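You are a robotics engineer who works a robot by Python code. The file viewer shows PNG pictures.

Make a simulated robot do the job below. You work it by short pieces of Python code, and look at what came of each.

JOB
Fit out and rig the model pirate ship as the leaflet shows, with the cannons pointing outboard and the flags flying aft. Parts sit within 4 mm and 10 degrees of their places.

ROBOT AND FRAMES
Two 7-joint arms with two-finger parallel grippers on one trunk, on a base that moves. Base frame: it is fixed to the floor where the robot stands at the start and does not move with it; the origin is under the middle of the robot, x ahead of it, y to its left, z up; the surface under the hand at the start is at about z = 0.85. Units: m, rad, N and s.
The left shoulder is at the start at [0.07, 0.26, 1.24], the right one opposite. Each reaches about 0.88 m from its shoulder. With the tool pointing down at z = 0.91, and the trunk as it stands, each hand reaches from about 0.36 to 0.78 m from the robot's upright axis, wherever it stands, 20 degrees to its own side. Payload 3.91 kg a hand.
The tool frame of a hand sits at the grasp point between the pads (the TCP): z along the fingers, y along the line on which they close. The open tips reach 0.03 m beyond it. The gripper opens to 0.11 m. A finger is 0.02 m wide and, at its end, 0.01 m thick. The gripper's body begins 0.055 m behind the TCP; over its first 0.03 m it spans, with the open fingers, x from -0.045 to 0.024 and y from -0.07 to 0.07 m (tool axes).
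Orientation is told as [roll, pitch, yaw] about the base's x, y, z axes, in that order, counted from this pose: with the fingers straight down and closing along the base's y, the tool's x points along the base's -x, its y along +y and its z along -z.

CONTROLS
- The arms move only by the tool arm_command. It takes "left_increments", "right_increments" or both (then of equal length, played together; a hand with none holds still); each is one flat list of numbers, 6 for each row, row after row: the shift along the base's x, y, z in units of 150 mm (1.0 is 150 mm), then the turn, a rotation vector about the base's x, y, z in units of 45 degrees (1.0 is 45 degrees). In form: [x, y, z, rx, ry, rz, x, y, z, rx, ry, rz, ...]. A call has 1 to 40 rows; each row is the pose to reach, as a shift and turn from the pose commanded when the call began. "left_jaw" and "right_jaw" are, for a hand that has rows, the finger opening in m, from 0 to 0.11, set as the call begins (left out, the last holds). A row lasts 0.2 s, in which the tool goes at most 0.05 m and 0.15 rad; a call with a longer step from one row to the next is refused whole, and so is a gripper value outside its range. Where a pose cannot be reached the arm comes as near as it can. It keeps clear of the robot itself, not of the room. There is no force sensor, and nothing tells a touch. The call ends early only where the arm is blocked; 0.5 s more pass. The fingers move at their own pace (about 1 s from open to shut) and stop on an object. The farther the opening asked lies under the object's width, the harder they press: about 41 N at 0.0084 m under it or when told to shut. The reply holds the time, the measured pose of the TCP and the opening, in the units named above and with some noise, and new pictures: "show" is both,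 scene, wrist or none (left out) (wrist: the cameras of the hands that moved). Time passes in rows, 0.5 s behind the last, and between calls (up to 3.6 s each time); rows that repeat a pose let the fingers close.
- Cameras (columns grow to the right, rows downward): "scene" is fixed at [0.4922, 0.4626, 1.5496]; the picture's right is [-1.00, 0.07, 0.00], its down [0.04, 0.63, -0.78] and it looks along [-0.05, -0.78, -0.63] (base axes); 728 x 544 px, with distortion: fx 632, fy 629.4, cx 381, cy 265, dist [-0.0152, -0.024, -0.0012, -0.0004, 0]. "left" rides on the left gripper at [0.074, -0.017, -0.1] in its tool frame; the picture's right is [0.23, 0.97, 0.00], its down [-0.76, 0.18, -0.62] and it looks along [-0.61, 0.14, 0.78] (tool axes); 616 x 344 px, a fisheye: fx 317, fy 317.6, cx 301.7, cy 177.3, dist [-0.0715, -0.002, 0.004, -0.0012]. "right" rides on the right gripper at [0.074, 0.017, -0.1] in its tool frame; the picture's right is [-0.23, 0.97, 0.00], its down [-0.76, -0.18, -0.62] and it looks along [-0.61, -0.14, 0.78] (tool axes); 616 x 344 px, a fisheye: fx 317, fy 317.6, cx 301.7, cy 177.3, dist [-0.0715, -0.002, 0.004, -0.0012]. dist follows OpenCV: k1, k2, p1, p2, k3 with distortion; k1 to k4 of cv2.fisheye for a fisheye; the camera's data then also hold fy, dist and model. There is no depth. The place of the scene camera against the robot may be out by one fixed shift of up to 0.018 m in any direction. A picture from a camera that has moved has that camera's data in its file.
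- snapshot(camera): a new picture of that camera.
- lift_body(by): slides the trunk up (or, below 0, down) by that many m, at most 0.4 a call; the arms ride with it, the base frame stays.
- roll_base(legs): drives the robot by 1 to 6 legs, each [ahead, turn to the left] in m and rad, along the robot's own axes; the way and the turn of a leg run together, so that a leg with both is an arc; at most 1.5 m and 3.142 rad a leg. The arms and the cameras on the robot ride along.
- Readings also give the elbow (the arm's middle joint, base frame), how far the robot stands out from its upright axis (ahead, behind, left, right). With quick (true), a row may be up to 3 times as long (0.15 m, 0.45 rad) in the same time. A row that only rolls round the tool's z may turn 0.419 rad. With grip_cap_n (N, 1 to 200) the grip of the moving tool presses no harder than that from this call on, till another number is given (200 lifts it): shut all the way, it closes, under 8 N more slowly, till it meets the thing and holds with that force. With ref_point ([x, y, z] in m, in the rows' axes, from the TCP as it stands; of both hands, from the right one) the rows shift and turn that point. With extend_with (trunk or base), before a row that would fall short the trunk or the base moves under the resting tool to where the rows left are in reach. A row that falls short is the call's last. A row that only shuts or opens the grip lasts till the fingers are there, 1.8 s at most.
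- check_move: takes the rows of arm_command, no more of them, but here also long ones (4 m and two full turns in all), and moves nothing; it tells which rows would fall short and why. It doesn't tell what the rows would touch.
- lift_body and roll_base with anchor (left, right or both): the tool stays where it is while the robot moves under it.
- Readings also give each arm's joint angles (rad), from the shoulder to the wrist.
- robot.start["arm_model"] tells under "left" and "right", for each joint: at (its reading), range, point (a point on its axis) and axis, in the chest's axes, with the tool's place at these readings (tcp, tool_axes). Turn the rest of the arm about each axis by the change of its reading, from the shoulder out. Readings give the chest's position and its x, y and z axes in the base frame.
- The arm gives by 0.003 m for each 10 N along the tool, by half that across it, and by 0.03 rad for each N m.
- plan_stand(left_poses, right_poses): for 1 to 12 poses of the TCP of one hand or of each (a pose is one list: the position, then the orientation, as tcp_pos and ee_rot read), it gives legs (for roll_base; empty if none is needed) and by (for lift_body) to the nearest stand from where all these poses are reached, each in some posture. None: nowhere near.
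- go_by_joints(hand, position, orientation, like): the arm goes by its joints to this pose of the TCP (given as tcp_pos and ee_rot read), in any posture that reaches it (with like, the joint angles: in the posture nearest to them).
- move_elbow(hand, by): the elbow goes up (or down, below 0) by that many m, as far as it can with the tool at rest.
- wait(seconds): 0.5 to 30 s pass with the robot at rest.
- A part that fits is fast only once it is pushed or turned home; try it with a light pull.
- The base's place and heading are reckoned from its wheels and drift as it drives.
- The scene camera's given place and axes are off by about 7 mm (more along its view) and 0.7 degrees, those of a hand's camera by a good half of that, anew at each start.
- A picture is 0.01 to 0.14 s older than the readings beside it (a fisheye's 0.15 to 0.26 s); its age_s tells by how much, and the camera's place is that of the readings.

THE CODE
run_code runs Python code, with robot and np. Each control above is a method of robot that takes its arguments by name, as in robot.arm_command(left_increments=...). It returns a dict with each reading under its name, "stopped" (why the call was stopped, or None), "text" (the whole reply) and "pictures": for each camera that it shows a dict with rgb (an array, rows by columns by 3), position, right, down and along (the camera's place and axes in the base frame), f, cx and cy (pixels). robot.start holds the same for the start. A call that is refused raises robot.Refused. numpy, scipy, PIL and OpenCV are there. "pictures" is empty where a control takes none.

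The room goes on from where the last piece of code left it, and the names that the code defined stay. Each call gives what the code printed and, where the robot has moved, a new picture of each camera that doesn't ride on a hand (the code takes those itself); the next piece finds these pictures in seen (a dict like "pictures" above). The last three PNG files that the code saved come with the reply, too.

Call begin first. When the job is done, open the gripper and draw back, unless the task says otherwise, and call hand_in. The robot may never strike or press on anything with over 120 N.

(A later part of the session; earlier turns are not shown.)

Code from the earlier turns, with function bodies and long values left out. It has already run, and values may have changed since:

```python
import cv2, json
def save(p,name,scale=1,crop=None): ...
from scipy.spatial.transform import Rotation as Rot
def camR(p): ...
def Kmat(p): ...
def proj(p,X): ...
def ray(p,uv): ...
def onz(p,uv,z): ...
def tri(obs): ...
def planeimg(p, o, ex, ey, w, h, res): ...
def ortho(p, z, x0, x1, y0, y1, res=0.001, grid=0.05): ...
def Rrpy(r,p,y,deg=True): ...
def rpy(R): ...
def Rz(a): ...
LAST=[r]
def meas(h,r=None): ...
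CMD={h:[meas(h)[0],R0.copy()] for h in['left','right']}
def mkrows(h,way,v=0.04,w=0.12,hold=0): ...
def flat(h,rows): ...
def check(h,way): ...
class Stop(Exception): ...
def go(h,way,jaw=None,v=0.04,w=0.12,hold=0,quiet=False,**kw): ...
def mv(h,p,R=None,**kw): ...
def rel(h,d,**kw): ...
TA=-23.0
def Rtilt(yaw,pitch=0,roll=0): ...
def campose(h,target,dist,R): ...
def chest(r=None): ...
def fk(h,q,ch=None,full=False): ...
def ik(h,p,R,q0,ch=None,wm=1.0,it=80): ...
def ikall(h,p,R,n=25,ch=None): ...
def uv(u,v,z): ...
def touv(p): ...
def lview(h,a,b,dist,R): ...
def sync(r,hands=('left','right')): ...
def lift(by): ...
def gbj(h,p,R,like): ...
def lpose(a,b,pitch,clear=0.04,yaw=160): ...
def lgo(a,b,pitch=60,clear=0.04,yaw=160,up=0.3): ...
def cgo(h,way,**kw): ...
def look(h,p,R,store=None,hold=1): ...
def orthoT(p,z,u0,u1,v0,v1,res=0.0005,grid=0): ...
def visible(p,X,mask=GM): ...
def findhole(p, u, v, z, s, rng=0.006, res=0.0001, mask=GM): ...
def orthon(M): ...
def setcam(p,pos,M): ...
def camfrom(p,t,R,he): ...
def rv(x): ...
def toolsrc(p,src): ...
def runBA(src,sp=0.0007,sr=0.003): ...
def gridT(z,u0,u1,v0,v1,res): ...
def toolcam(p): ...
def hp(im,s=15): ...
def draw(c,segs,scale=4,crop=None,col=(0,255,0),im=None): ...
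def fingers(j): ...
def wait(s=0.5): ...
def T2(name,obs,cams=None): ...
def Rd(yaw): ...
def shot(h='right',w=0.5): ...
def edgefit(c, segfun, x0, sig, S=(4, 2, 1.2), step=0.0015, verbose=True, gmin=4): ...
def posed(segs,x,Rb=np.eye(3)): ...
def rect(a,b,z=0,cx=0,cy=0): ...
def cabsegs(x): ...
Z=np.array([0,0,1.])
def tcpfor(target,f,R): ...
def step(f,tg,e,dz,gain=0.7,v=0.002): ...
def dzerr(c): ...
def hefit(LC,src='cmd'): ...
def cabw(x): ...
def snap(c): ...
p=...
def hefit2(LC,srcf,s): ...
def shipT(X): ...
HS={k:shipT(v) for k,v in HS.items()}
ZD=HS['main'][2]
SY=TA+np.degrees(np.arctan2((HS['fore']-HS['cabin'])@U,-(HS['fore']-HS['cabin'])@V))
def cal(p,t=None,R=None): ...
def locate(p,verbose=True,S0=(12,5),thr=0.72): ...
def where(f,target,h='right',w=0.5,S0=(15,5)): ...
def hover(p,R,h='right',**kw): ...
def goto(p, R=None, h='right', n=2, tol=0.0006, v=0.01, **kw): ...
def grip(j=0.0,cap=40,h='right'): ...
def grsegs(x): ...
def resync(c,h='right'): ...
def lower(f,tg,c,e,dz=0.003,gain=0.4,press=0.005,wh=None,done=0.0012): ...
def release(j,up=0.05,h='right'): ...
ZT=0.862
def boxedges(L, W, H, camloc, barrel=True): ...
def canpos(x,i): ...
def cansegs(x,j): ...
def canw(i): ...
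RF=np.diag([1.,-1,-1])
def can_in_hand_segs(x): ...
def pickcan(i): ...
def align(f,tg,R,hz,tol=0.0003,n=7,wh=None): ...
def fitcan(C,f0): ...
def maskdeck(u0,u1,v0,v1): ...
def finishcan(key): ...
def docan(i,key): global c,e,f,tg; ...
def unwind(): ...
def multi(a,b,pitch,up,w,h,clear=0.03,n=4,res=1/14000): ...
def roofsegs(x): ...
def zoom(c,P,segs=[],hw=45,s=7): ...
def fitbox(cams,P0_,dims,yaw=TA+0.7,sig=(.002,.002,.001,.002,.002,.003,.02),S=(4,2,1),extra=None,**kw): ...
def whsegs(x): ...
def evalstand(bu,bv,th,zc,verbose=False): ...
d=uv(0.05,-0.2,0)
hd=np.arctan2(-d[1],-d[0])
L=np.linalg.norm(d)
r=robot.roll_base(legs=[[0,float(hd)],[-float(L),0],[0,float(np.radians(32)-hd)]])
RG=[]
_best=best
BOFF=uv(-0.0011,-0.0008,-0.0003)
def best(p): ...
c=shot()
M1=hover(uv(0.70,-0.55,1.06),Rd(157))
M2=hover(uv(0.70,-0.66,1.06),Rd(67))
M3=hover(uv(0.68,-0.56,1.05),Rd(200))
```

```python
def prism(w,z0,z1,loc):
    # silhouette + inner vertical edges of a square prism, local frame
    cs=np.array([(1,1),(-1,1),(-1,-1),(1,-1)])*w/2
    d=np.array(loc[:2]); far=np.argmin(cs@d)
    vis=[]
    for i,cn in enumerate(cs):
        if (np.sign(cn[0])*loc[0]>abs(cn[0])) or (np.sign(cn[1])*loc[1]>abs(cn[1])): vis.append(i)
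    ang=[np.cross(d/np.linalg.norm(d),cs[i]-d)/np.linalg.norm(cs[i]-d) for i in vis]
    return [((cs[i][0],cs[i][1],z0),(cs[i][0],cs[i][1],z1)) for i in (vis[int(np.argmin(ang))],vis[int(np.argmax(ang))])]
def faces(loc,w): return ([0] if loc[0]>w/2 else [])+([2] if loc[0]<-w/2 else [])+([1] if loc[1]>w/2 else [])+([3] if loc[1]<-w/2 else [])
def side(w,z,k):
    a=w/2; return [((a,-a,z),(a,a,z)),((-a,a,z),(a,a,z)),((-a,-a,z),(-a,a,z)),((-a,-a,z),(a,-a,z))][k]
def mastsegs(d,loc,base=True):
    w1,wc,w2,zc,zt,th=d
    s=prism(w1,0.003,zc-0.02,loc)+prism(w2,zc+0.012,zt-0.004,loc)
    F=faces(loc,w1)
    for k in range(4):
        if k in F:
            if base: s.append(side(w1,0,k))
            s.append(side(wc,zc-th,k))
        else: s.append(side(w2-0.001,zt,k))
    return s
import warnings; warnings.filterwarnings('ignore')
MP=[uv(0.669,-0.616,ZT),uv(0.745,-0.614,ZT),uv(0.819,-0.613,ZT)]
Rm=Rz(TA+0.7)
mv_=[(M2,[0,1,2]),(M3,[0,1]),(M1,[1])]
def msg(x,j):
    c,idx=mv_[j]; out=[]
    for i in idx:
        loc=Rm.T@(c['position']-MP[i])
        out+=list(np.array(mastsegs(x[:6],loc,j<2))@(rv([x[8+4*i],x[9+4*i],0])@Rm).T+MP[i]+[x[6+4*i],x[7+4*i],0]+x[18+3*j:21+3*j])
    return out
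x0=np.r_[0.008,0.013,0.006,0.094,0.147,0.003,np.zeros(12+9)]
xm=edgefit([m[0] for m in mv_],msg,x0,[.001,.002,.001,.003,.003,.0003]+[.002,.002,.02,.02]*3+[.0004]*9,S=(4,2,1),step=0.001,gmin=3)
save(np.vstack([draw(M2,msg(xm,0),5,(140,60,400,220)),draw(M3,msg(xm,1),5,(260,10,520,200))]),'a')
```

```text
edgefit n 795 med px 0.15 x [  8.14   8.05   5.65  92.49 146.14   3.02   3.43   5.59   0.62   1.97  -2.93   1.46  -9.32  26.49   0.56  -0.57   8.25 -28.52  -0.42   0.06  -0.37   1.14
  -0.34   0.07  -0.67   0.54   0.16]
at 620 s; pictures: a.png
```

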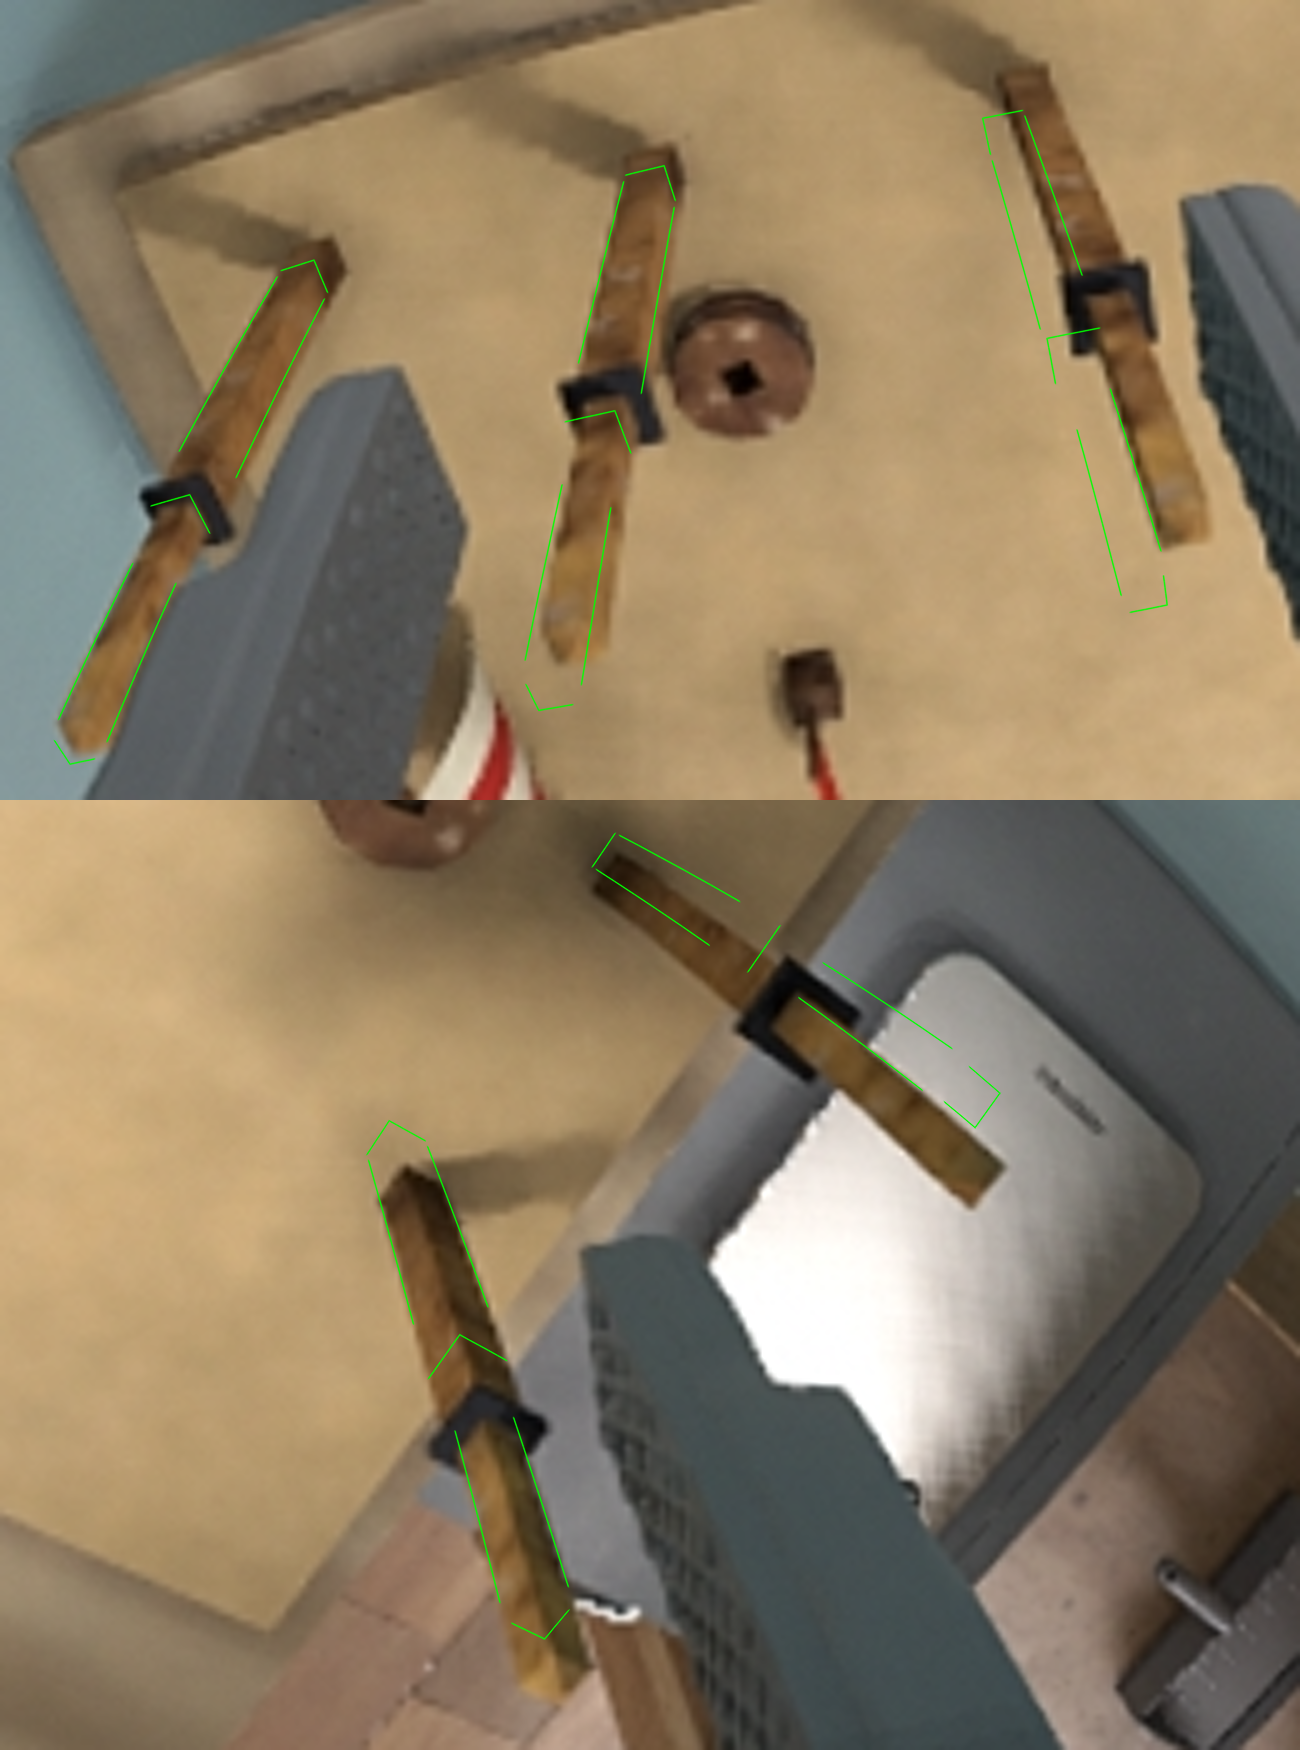

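```python
for c in (M1,M3):
    for i in range(2,6):
        u,v,_=touv(canw(i)); a=findhole(c,u,v,ZT,0.0068,rng=0.008,mask=None); print(i,np.round([(a[0]-u)*1e3,(a[1]-v)*1e3,a[2]],2),end=' ')
    print()
def pz(x,y,crop,s=5): return (np.array([x,y])+0.5)/s-0.5+crop
c2=np.array([140,60]);c3=np.array([260,10])
def T3(n,a,b): X,e=tri([(M2,pz(*a,c2)),(M3,pz(b[0],b[1]-800,c3))]); print(n,touv(X),e)
T3('near top',(1183,520),(550,1672)); T3('mid top',(577,637),(975,1172))
T3('near collar',(1112,312),(488,1440)); T3('mid collar',(612,412),(802,1025))
for m in [(1024,90),(650,168),(318,262)]: print(touv(onz(M2,pz(*m,c2),ZT)))
for m in [(410,1195),(618,882)]: print(touv(onz(M3,pz(m[0],m[1]-800,c3),ZT)))
for (t,R),(t2,R2) in RG: print(np.round(touv(t2-t)*1000,1),np.degrees(Rot.from_matrix(R2@R.T).as_rotvec()))
```

```text
2 [-1.75  0.25  0.86] 3 [-8.95 -5.45  0.46] 4 [-2.85  0.45  0.87] 5 [-3.35  0.55  0.89] 
2 [-1.95 -0.95  0.91] 3 [-2.35 -0.55  0.93] 4 [-2.75 -0.25  0.92] 5 [-3.05  0.05  0.91] 
near top [ 0.664  -0.6173  1.0051] [[0.2, 0.1], [0.2, -0.2]]
mid top [ 0.7392 -0.6179  1.0059] [[-1.1, 0.1], [-1.0, 0.7]]
near collar [ 0.664  -0.6175  0.9537] [[-0.3, -0.1], [-0.2, 0.2]]
mid collar [ 0.7391 -0.6176  0.9538] [[-0.2, 0.0], [-0.2, 0.2]]
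[ 0.6645 -0.6181  0.862 ]
[ 0.7401 -0.6182  0.862 ]
[ 0.8143 -0.6169  0.862 ]
[ 0.6641 -0.6172  0.862 ]
[ 0.7391 -0.6154  0.862 ]
[-0.8 -1.  -0.6] [-0.0277  0.0157  0.314 ]
[-1.2 -0.7  0. ] [0.0779 0.1309 0.2753]
[-1.2 -0.7 -0.4] [0.0492 0.0568 0.3255]
at 620 s; pictures: none, as the robot has not moved
```

```python
RC=Rz(0.28); PIV=uv(0.485,0.14,0)
def w_from_o(t): return PIV+RC@(np.array(t)-PIV)+BOFF
def best(p):
    t,R=_best(p); return w_from_o(t),RC@R
def flat(h,rows):
    p0,Rr=CMD[h]; o=[]
    for p,R in rows: o+=list(RC.T@(p-p0)/0.15)+list(RC.T@Rot.from_matrix(R@Rr.T).as_rotvec()/(np.pi/4))
    return [float(x) for x in o]
def go(h,way,jaw=None,v=0.04,w=0.12,hold=0,quiet=False,**kw):
    rows=mkrows(h,way,v,w,hold)
    while rows:
        ch,rows=rows[:40],rows[40:]
        a={h+'_increments':flat(h,ch)}
        if jaw is not None: a[h+'_jaw']=float(jaw)
        r=robot.arm_command(**a,**kw); LAST[0]=r
        CMD[h]=[ch[-1][0].copy(),ch[-1][1].copy()]
        p,R=meas(h); p=w_from_o(p); R=RC@R
        e=p-CMD[h][0]
        if not quiet: print(h,'t',r['time_s'],'pos',touv(p),'err mm',np.round(e*1000,1),'jaw',r[h+'_gripper_width'])
        if r['stopped'] or np.linalg.norm(e)>0.010:
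            print('STOPPED',r['stopped'],r['text']); CMD[h]=[p,R]; raise Stop()
    return r
resync(shot())
M1,M2,M3=[cal(m) for m in(M1,M2,M3)]
MP=[uv(0.6677,-0.6165,ZT),uv(0.743,-0.616,ZT),uv(0.818,-0.6152,ZT)]
mv_=[(M2,[0,1,2]),(M3,[0,1]),(M1,[1])]
x0=np.r_[0.008,0.013,0.006,0.092,0.1435,0.003,np.zeros(12+9)]
xm=edgefit([m[0] for m in mv_],msg,x0,[.001,.002,.001,.003,.003,.0003]+[.002,.002,.01,.01]*3+[.0004]*9,S=(2.5,1.5,1),step=0.001,gmin=3)
save(np.vstack([draw(M2,msg(xm,0),5,(140,60,400,220)),draw(M3,msg(xm,1),5,(260,10,520,200))]),'a')
```

```text
Traceback (most recent call last):
  File "code69", line 29, in <module>
    xm=edgefit([m[0] for m in mv_],msg,x0,[.001,.002,.001,.003,.003,.0003]+[.002,.002,.01,.01]*3+[.0004]*9,S=(2.5,1.5,1),step=0.001,gmin=3)
  File "code33", line 32, in edgefit
    s=least_squares(res,x,x_scale=sig,loss=loss); x=s.x
  File "code33", line 27, in res
    sg=SF(x,j); out.append(((proj(cs[j],sg[I,0]*(1-Tt)+sg[I,1]*Tt)-Y)*nn).sum(1)/0.3)
                                        ~~^^^^^
IndexError: index 29 is out of bounds for axis 0 with size 29
at 621 s; pictures: scene
```

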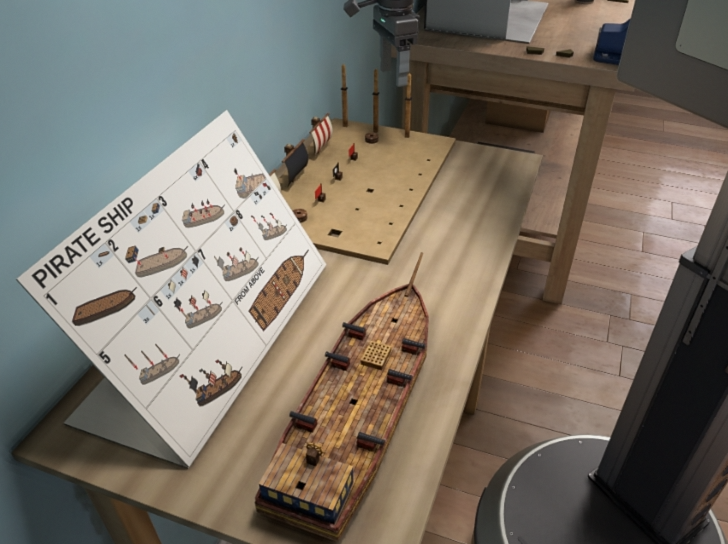

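```python
def mastsegs(d,loc,base=True):
    w1,wc,w2,zc,zt,th=d
    s=prism(w1,0.003,zc-0.02,loc)+prism(w2,zc+0.012,zt-0.004,loc)
    F=faces(loc,0.008)
    for k in range(4):
        if k in F:
            if base: s.append(side(w1,0,k))
            s.append(side(wc,zc-th,k))
        else: s.append(side(w2-0.001,zt,k))
    return s
xm=edgefit([m[0] for m in mv_],msg,x0,[.001,.002,.001,.003,.003,.0003]+[.002,.002,.01,.01]*3+[.0004]*9,S=(2.5,1.5,1),step=0.001,gmin=3)
save(np.vstack([draw(M2,msg(xm,0),5,(140,60,400,220)),draw(M3,msg(xm,1),5,(260,10,520,200))]),'a')
```

```text
edgefit n 1429 med px 0.10 x [  8.93  12.79   6.29  94.51 146.25   2.97   0.55  -0.25   0.21  -0.6    0.01   0.18   0.06   0.6   -0.45   0.46   1.66   0.82  -0.55  -0.67  -0.58   0.39
   0.34  -0.21   0.16   0.34   0.21]
at 621 s; pictures: a.png
```

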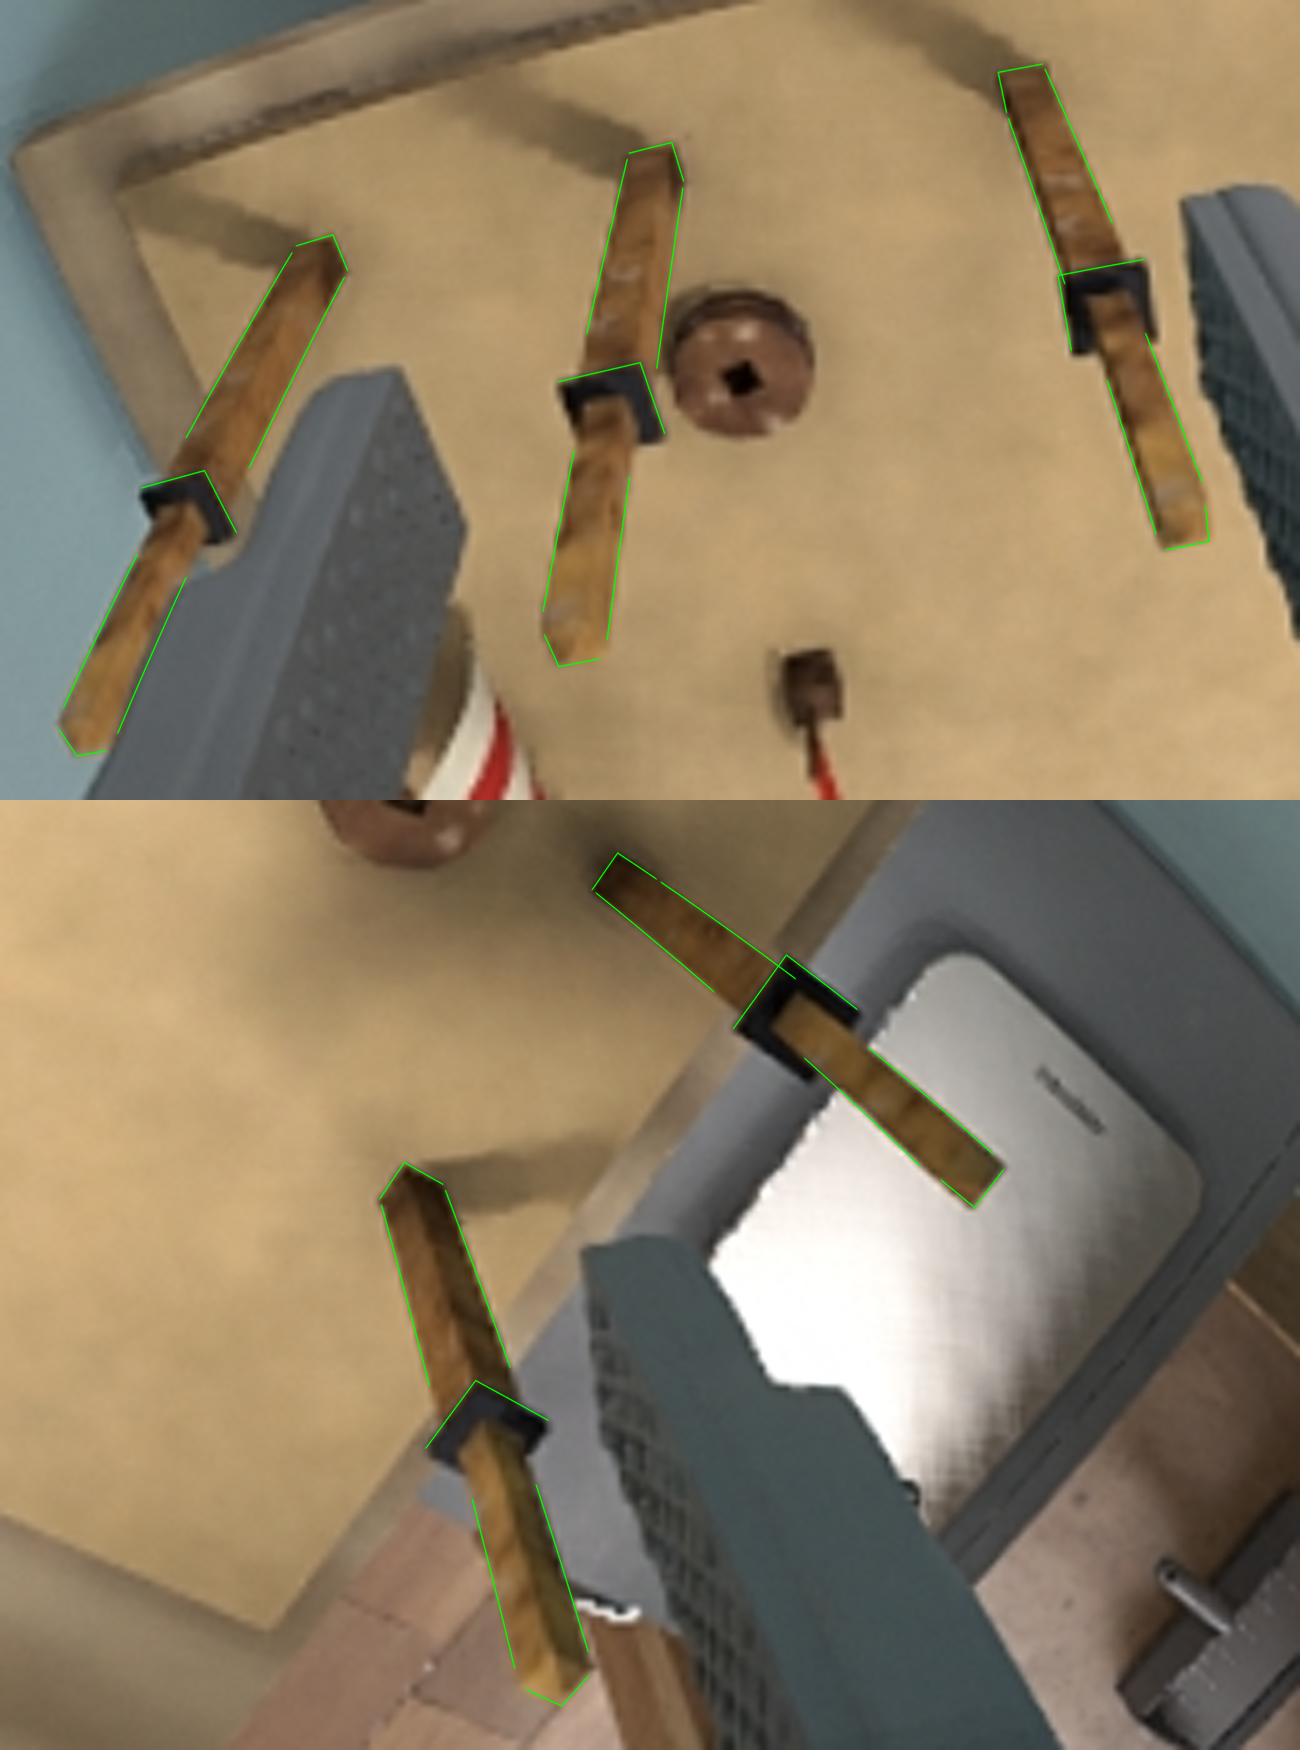

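```python
MD=xm[:6].copy()
MPf=[MP[i]+[xm[6+4*i],xm[7+4*i],0] for i in range(3)]
def mast_tool(x,base=True,top=False):
    # frame origin at tray level on the axis; fixed visibility for tool camera
    loc=np.array([0.0711,-0.016,0.22]); w1,wc,w2,zc,zt,th=MD
    s=prism(w1,0.003,zc-0.025,loc)+[side(wc,zc-th,0),side(wc,zc,0)]
    if base: s+=[side(w1,0,0)]
    return posed(s,x,RF)
def pickmast(i):
    R=Rd(67.7); P=MPf[i]
    cgo('right',[(P+Z*0.2,R)],jaw=0.03,quiet=True)
    A=goto(P+Z*0.185,R,n=1); resync(A)
    loc=Rm.T@(A['position']-P)
    sg=lambda x: np.array(mastsegs(MD,loc))@Rm.T+P+x
    d=edgefit(A,sg,[0,0,0],[.001,.001,.0003],S=(2.5,1.2),step=0.001,gmin=3); print('tray offset',touv(d)*1000)
    P=P+np.array([d[0],d[1],0])*0.7
    A=goto(P+Z*0.128,R,v=0.015)
    B=grip(cap=40)
    rel('right',Z*0.02,v=0.004,quiet=True); rel('right',Z*0.04,v=0.02,hold=2,quiet=True)
    C=shot(); resync(C)
    t,Rr=B['tool']; f0=Rr.T@(P-t); print('expected in hand',f0*1000)
    return B,C,f0
cgo('right',[(uv(0.67,-0.6,1.07),Rd(135))],quiet=True)
B,C,f0=pickmast(0)
xb=edgefit(toolcam(B),mast_tool,np.r_[f0,0,0,0],[.001,.001,.0003,.01,.01,.02],S=(2.5,1.5,1),step=0.0007,gmin=3)
save(np.hstack([zoom(toolcam(k),[0,0,0.06],mast_tool(xb),70,5) for k in(B,C)]),'a')
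save(snap('scene'),'b',7,(340,0,460,160))
```

```text
goto err [-0.6  0.9 -0.3] jaw 0.0303
edgefit n 250 med px 0.30 x [ 0.3  -0.13  0.06]
tray offset [ 0.325  -0.0083  0.0649]
goto err [ 0.3 -0.8 -0.4] jaw 0.0303
grip 0.0055
expected in hand [ -0.7192  -0.8549 127.7139]
edgefit n 230 med px 0.30 x [  0.01  -0.13 127.84   5.83   2.74   1.93]
at 637 s; pictures: scene, a.png, b.png
```

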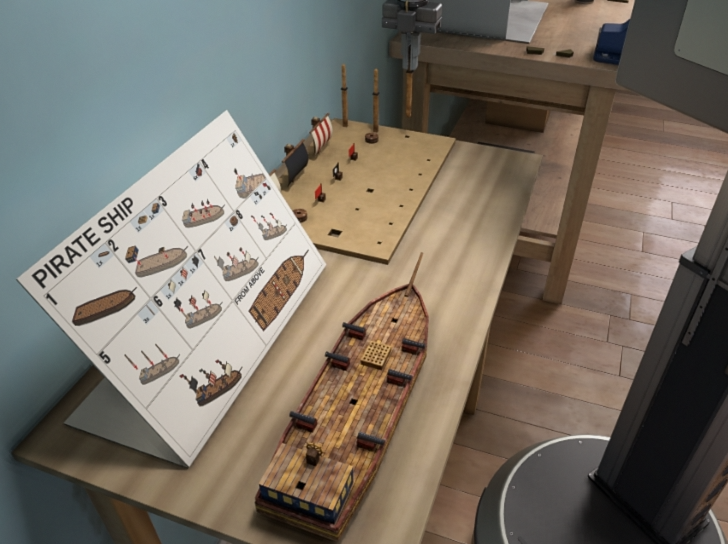

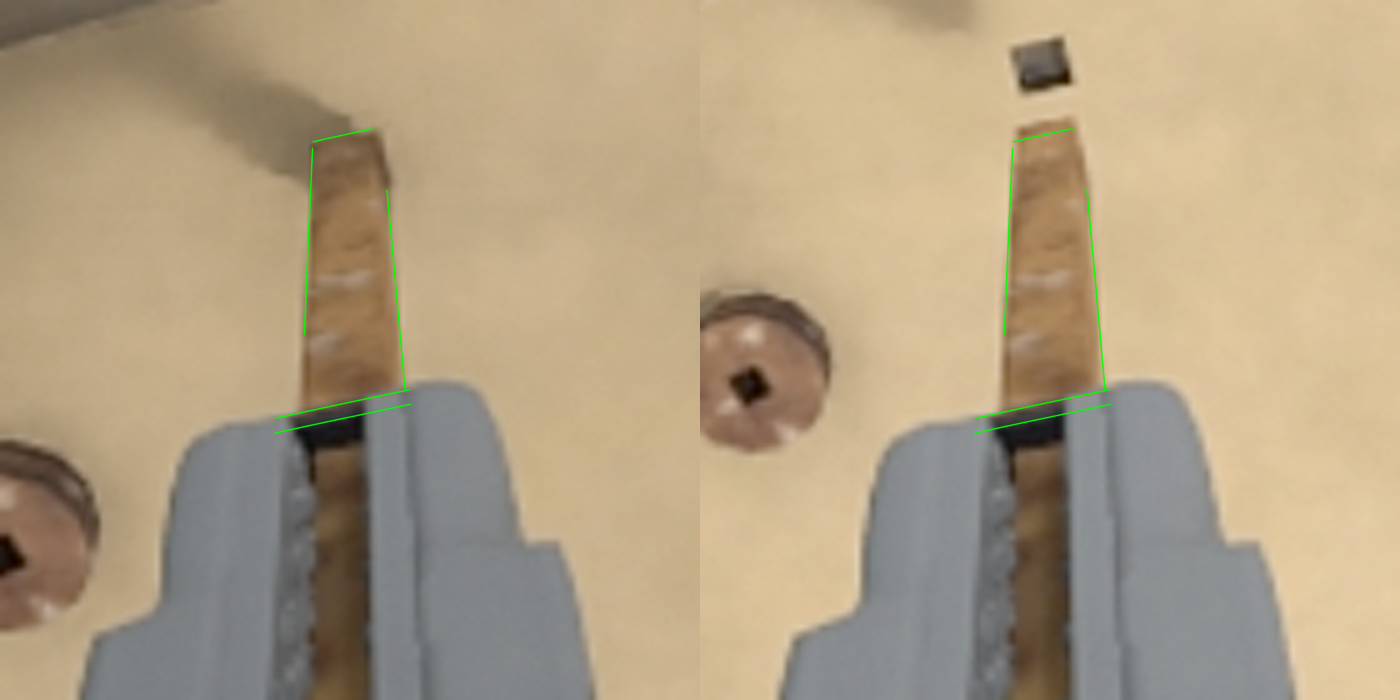

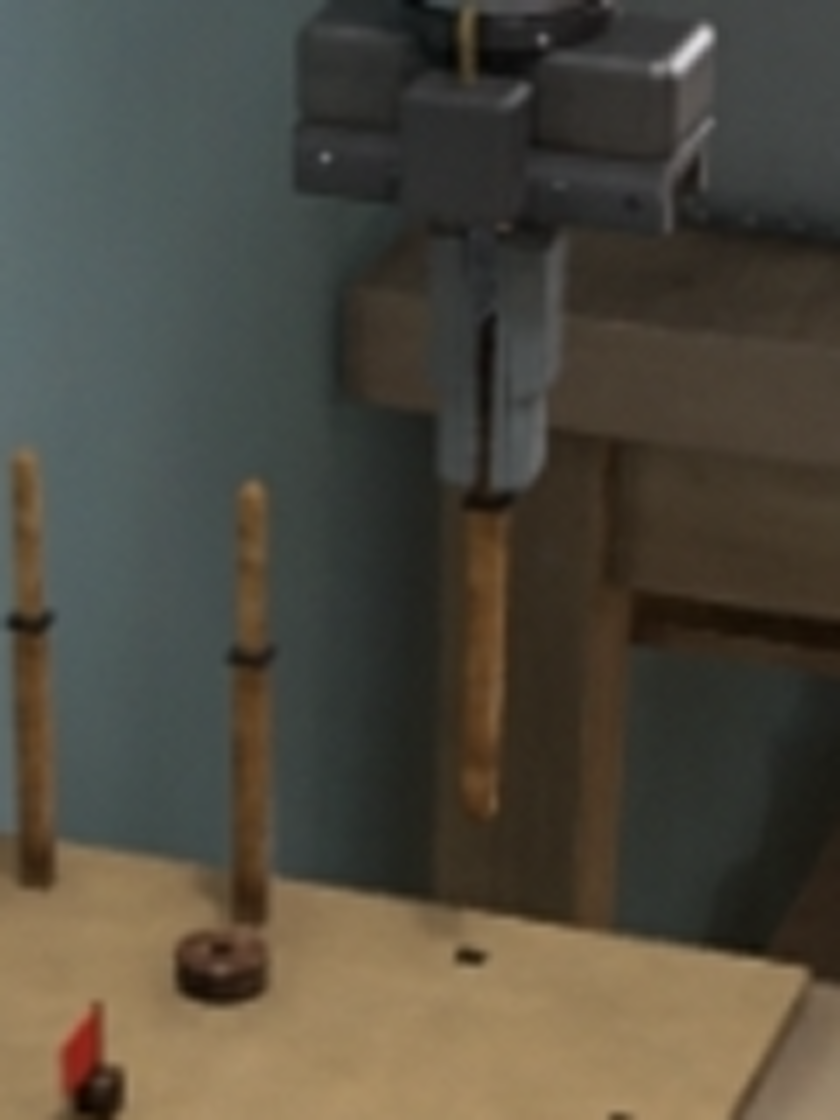

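```python
def mast_end(x):
    loc=np.array([0.0711,-0.016,0.22]); w1,wc,w2,zc,zt,th=MD
    s=prism(x[6],-0.004,zc-0.025,loc)+[side(wc*0.4,zc-th,0)]+[side(x[6]*0.8,0,0)]
    s=np.array(s); s[2,:,0]=wc/2; s[3,:,0]=x[6]/2; s[3,:,2]=-x[7]
    return posed(s,x,RF)
xe=edgefit(toolcam(C),mast_end,np.r_[xb,0.0088,0.0064],[.0001,.001,.0001,.01,.005,.002,.0005,.003],S=(2,1.2,1),step=0.0007,gmin=3)
save(zoom(toolcam(C),[0,0,0.08],mast_end(xe),50,8),'b')
f=posed([0,0,-0.006],xe,RF); print(f)
tg=HS['miz']; R=Rd(SY+180)
cgo('right',[(uv(0.63,-0.58,1.10),Rd(90)),(uv(0.6,-0.3,1.11),R),(uv(0.53,-0.1,1.11),R),(uv(0.49,0.1,1.11),R),(uv(0.491,0.288,1.11),R)],quiet=True)
print(LAST[0]['right_joint angles'],LAST[0]['chest position'])
cgo('right',[(tcpfor(tg+Z*0.022,f,R),R)],v=0.02,hold=2,quiet=True)
c,e=align(f,tg,R,0.011)
print('mizzen hole seen at',findhole(c,*touv(HS['miz']),0.009,mask=None),touv(HS['miz']))
save(c,'a',2); save(snap('scene'),'c',6,(240,380,380,544))
```

```text
edgefit n 227 med px 0.21 x [  0.03   0.15 127.85  -0.17   3.04   1.91   8.92   6.82]
[0.     0.0001 0.1338]
NO: right hand would fall short: row 5, 6 (row 5: joint 1, 2 at its end (1 is at the shoulder); short by 0.111 m and 0.0 rad; another posture of the arm reaches the last pose; with extend_with the robot looks for a place from which the rows are in reach)
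Traceback (most recent call last):
  File "code72", line 11, in <module>
    cgo('right',[(uv(0.63,-0.58,1.10),Rd(90)),(uv(0.6,-0.3,1.11),R),(uv(0.53,-0.1,1.11),R),(uv(0.49,0.1,1.11),R),(uv(0.491,0.288,1.11),R)],quiet=True)
    ~~~^^^^^^^^^^^^^^^^^^^^^^^^^^^^^^^^^^^^^^^^^^^^^^^^^^^^^^^^^^^^^^^^^^^^^^^^^^^^^^^^^^^^^^^^^^^^^^^^^^^^^^^^^^^^^^^^^^^^^^^^^^^^^^^^^^^^^^^^^^^^^^^
  File "code18", line 4, in cgo
    if not c.startswith('every'): print('NO:',c); raise Stop()
                                                  ^^^^^^^^^^^^
Stop
at 637 s; pictures: scene, b.png
```

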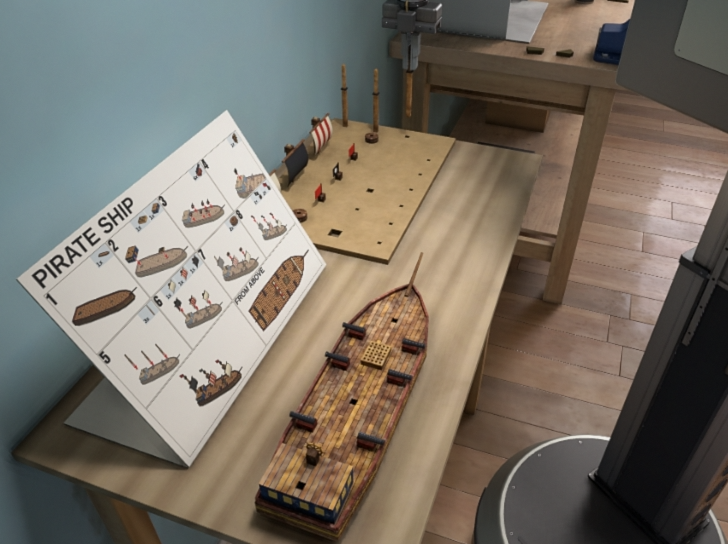

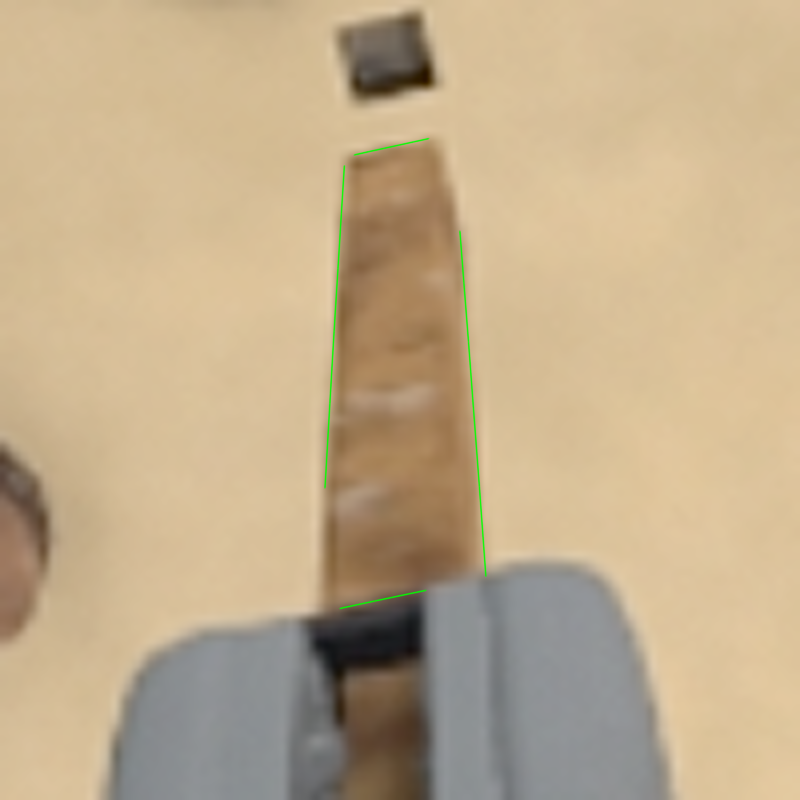

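```python
print(LAST[0]['right_joint angles'],LAST[0]['chest position'],LAST[0]['right_elbow'],touv(CMD['right'][0]))
for z in [1.04,1.06,1.08,1.10,1.14]:
    for u in [0.60,0.68]:
        for yaw in [67,157]:
            way=[(uv(u,-0.55,z),Rd((yaw+67)/2)),(uv(u,-0.28,z),Rd(yaw)),(uv(0.56,-0.12,max(z,1.08)),Rd(yaw)),(uv(0.49,0.1,1.11),R),(uv(0.491,0.288,1.11),R)]
            print(z,u,yaw,check('right',way)[:100])
```

```text
[1.428, 2.169, -1.89, 1.564, -1.138, 0.086, 0.332] [-0.0319, -0.2015, 1.3968] [0.1667, -0.7671, 1.4142] [ 0.6678 -0.6171  1.0507]
1.04 0.6 67 every row is in reach
1.04 0.6 157 every row is in reach
1.04 0.68 67 every row is in reach
1.04 0.68 157 every row is in reach
1.06 0.6 67 every row is in reach
1.06 0.6 157 every row is in reach
1.06 0.68 67 every row is in reach
1.06 0.68 157 every row is in reach
1.08 0.6 67 every row is in reach
1.08 0.6 157 every row is in reach
1.08 0.68 67 every row is in reach
1.08 0.68 157 every row is in reach
1.1 0.6 67 every row is in reach
1.1 0.6 157 every row is in reach
1.1 0.68 67 every row is in reach
1.1 0.68 157 every row is in reach
1.14 0.6 67 right hand would fall short: row 5, 6 (row 5: joint 1, 2 at its end (1 is at the shoulder); short by
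1.14 0.6 157 right hand would fall short: row 4, 5 (row 4: joint 1, 2 at its end (1 is at the shoulder); short by
1.14 0.68 67 right hand would fall short: row 5, 6 (row 5: joint 1, 2 at its end (1 is at the shoulder); short by
1.14 0.68 157 right hand would fall short: row 4, 5 (row 4: joint 1, 2 at its end (1 is at the shoulder); short by
at 637 s; pictures: scene
```

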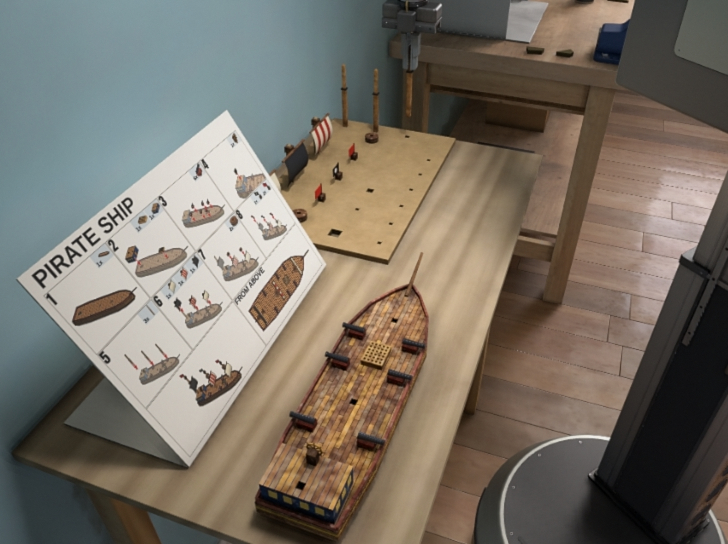

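```python
def carrymast(tg):
    u,v,_=touv(tg)
    cgo('right',[(uv(0.63,-0.57,1.06),Rd(110)),(uv(0.6,-0.28,1.06),R)],quiet=True); print(LAST[0]['right_joint angles'])
    cgo('right',[(uv(0.56,-0.14,1.11),R),(uv(0.50,-0.04,1.11),R),(uv(u,v,1.11),R)],quiet=True)
    print(LAST[0]['right_joint angles'],LAST[0]['chest position'])
    resync(shot())
    cgo('right',[(tcpfor(tg+Z*0.022,f,R),R)],v=0.02,hold=2,quiet=True)
carrymast(tg)
c,e=align(f,tg,R,0.011)
print('mizzen hole seen at',findhole(c,*touv(HS['miz']),0.009,mask=None),touv(HS['miz']))
save(c,'a',2); save(snap('scene'),'c',6,(240,380,380,544))
```

```text
[1.295, 1.595, -1.648, 2.328, -1.297, -0.236, 0.068]
[1.672, -0.14, -2.136, 0.712, -1.239, 0.497, 0.276] [-0.0336, -0.1992, 1.3981]
loc n 207 px 0.05 vs read [-0.4 -0.9  0.2] vs cmd [-0.4 -1.8 -0.4] rot [-0.19 -0.1   0.07]  | feat-target [-0.11 -2.21 21.63]
loc n 201 px 0.04 vs read [-0.3 -0.9 -0.5] vs cmd [ 0.3 -0.1  1. ] rot [0.06 0.01 0.01]  | feat-target [ 0.3  -0.16 13.03]
loc n 203 px 0.04 vs read [-0.8 -1.3  0.5] vs cmd [-0.   0.4  0.1] rot [-0.06 -0.04  0.01]  | feat-target [ 0.17  0.21 11.76]
mizzen hole seen at (np.float64(0.4921739824046093), np.float64(0.2872194149735746), 0.6175908446311951) [0.4909 0.2881 0.918 ]
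at 650 s; pictures: scene, a.png, c.png
```

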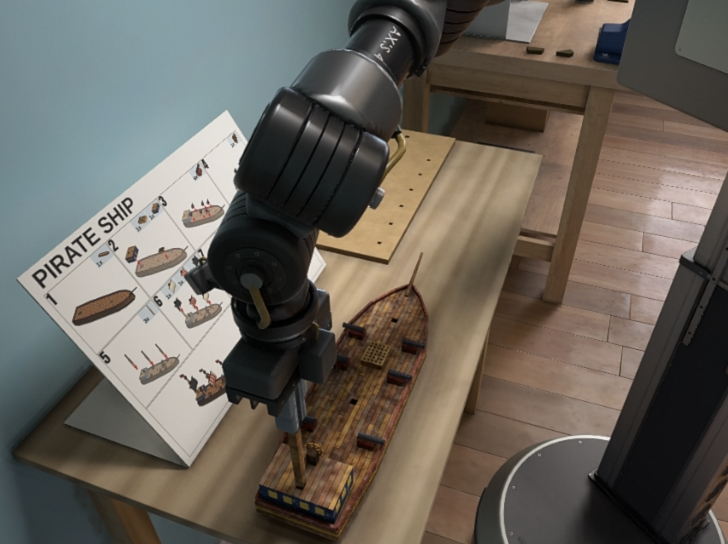

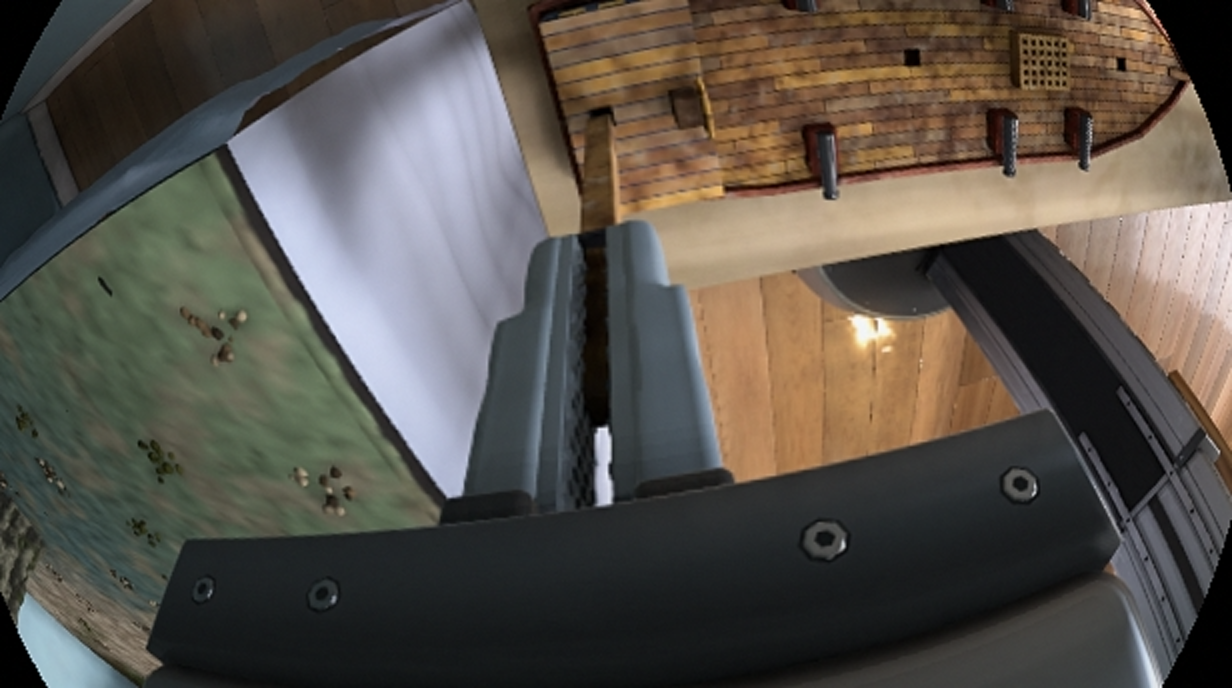

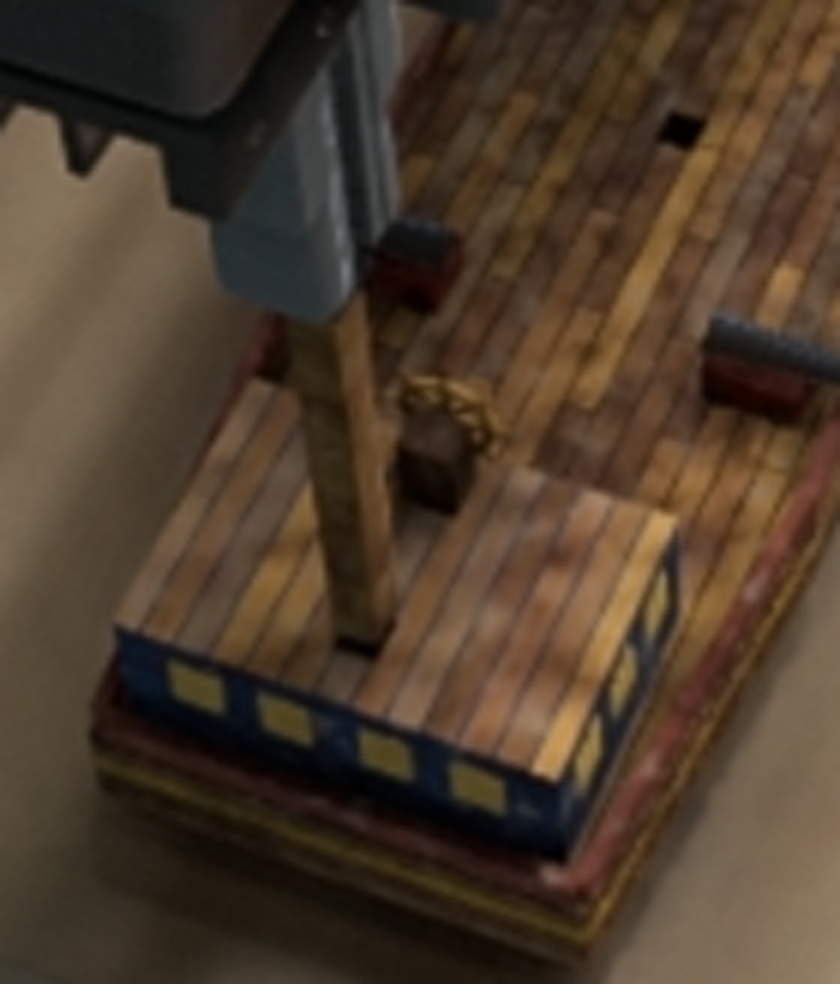

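```python
def lowerdeep(f,tg,c,e,dz=0.003,gain=0.4,stop=0.0035,wh=None,maxd=0.04):
    wh=wh or where; lag=0
    for k in range(40):
        g=gain if lag<0.0012 else 0
        zp=e[2]
        rel('right',-g*np.array([e[0],e[1],0])-Z*(dz if lag<0.0012 else 0.002),v=0.002,hold=1,quiet=True)
        c,e=wh(f,tg); lag=dzerr(c)
        if (lag>stop and zp-e[2]<0.0003) or lag>0.007 or e[2]<-maxd: break
    rel('right',Z*(dzerr(c)-0.0008),v=0.003,hold=1,quiet=True); c,e=wh(f,tg)
    print('STOPPED AT',round(e[2]*1000,2)); return c,e
c,e=lowerdeep(f,tg,c,e)
save(c,'a',2); save(snap('scene'),'c',6,(240,380,380,544))
```

```text
loc n 198 px 0.04 vs read [-0.8 -0.4 -0.9] vs cmd [-0.4 -0.5 -0.6] rot [ 0.06 -0.01 -0.02]  | feat-target [-0.32 -0.22  8.13]
loc n 194 px 0.04 vs read [-1.1 -0.8 -0.3] vs cmd [-0.7 -0.3  0.2] rot [ 0.02  0.03 -0.03]  | feat-target [-0.58 -0.07  5.94]
loc n 195 px 0.05 vs read [-1.3 -0.6 -0.2] vs cmd [-0.9 -0.3  3.2] rot [ 0.04  0.06 -0.  ]  | feat-target [-0.54  0.05  6.  ]
loc n 195 px 0.04 vs read [-0.8 -0.7 -0.1] vs cmd [-1.2 -0.4  5.3] rot [ 0.11 -0.1  -0.03]  | feat-target [-0.54  0.1   6.04]
loc n 194 px 0.04 vs read [-0.7 -1.1  0.6] vs cmd [-0.6 -0.6  0.9] rot [ 0.17  0.13 -0.01]  | feat-target [-0.39  0.    6.14]
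STOPPED AT 6.14
at 656 s; pictures: scene, a.png, c.png
```

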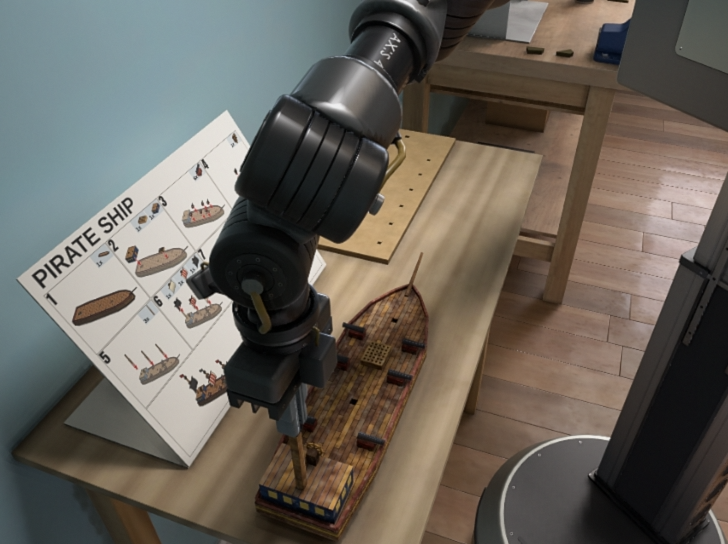

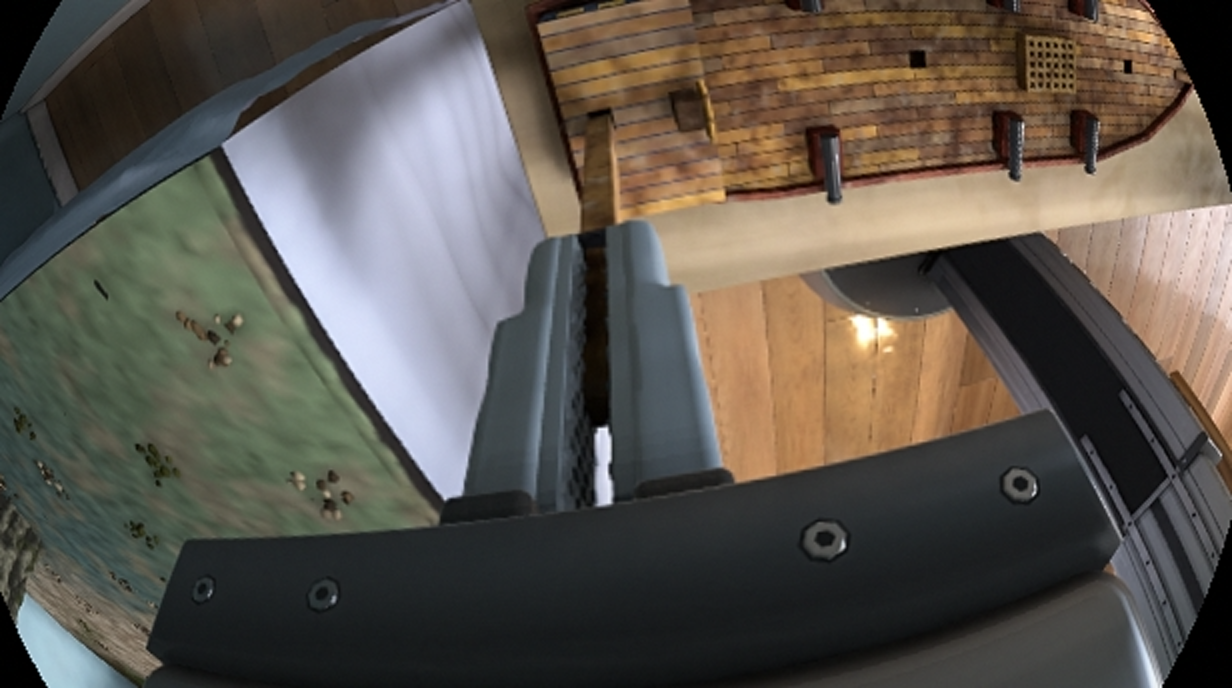

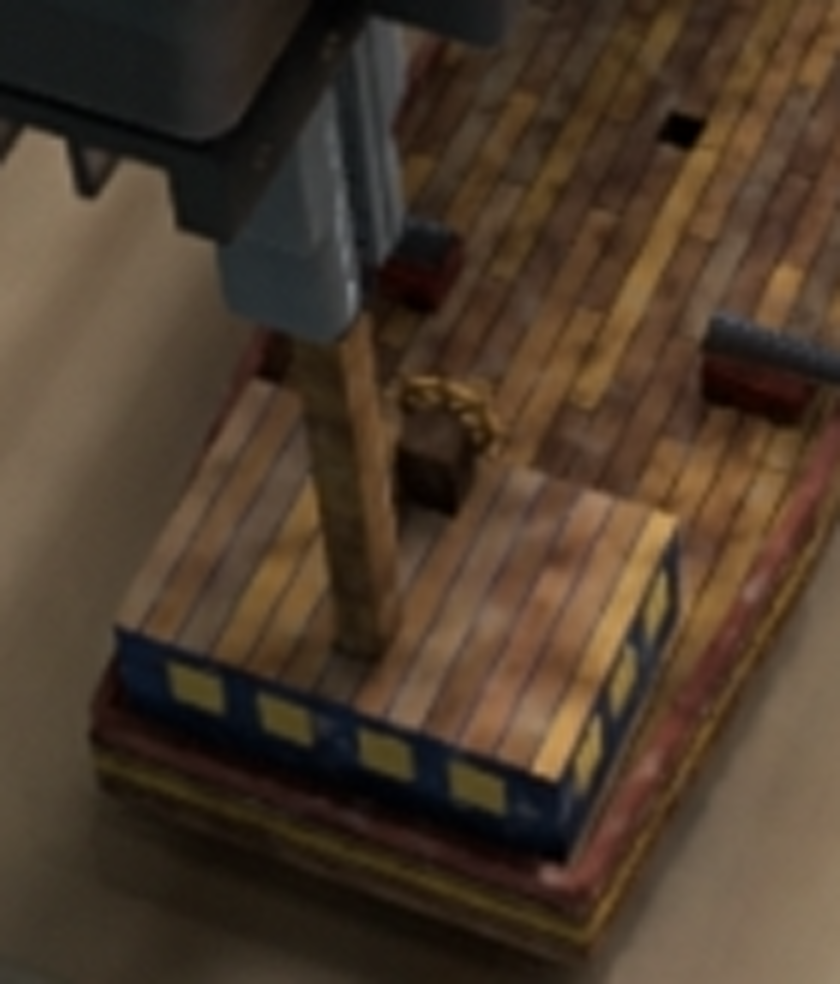

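```python
c,e=where(f,tg)
u,v,z=touv(tg)
im=orthoT(c,z,u-0.015,u+0.015,v-0.015,v+0.015,0.00004,0.005)
im=(255*(im/255.)**0.6).astype(np.uint8)
a=int(0.0105/0.00004); b=int(0.0195/0.00004); cv2.rectangle(im,(a,a),(b,b),(0,255,255),1)
save(np.hstack([im,cv2.resize(zoom(c,tg,[],25,15),(im.shape[1],im.shape[0]))]),'a')
print(LAST[0]['right_gripper_width'],dzerr(c))
```

```text
loc n 197 px 0.04 vs read [-0.  -1.3 -0.4] vs cmd [ 0.3 -0.8 -0.8] rot [ 0.02  0.04 -0.03]  | feat-target [ 0.7  -0.53  4.48]
0.0055 -0.000754921926963581
at 657 s; pictures: scene, a.png
```

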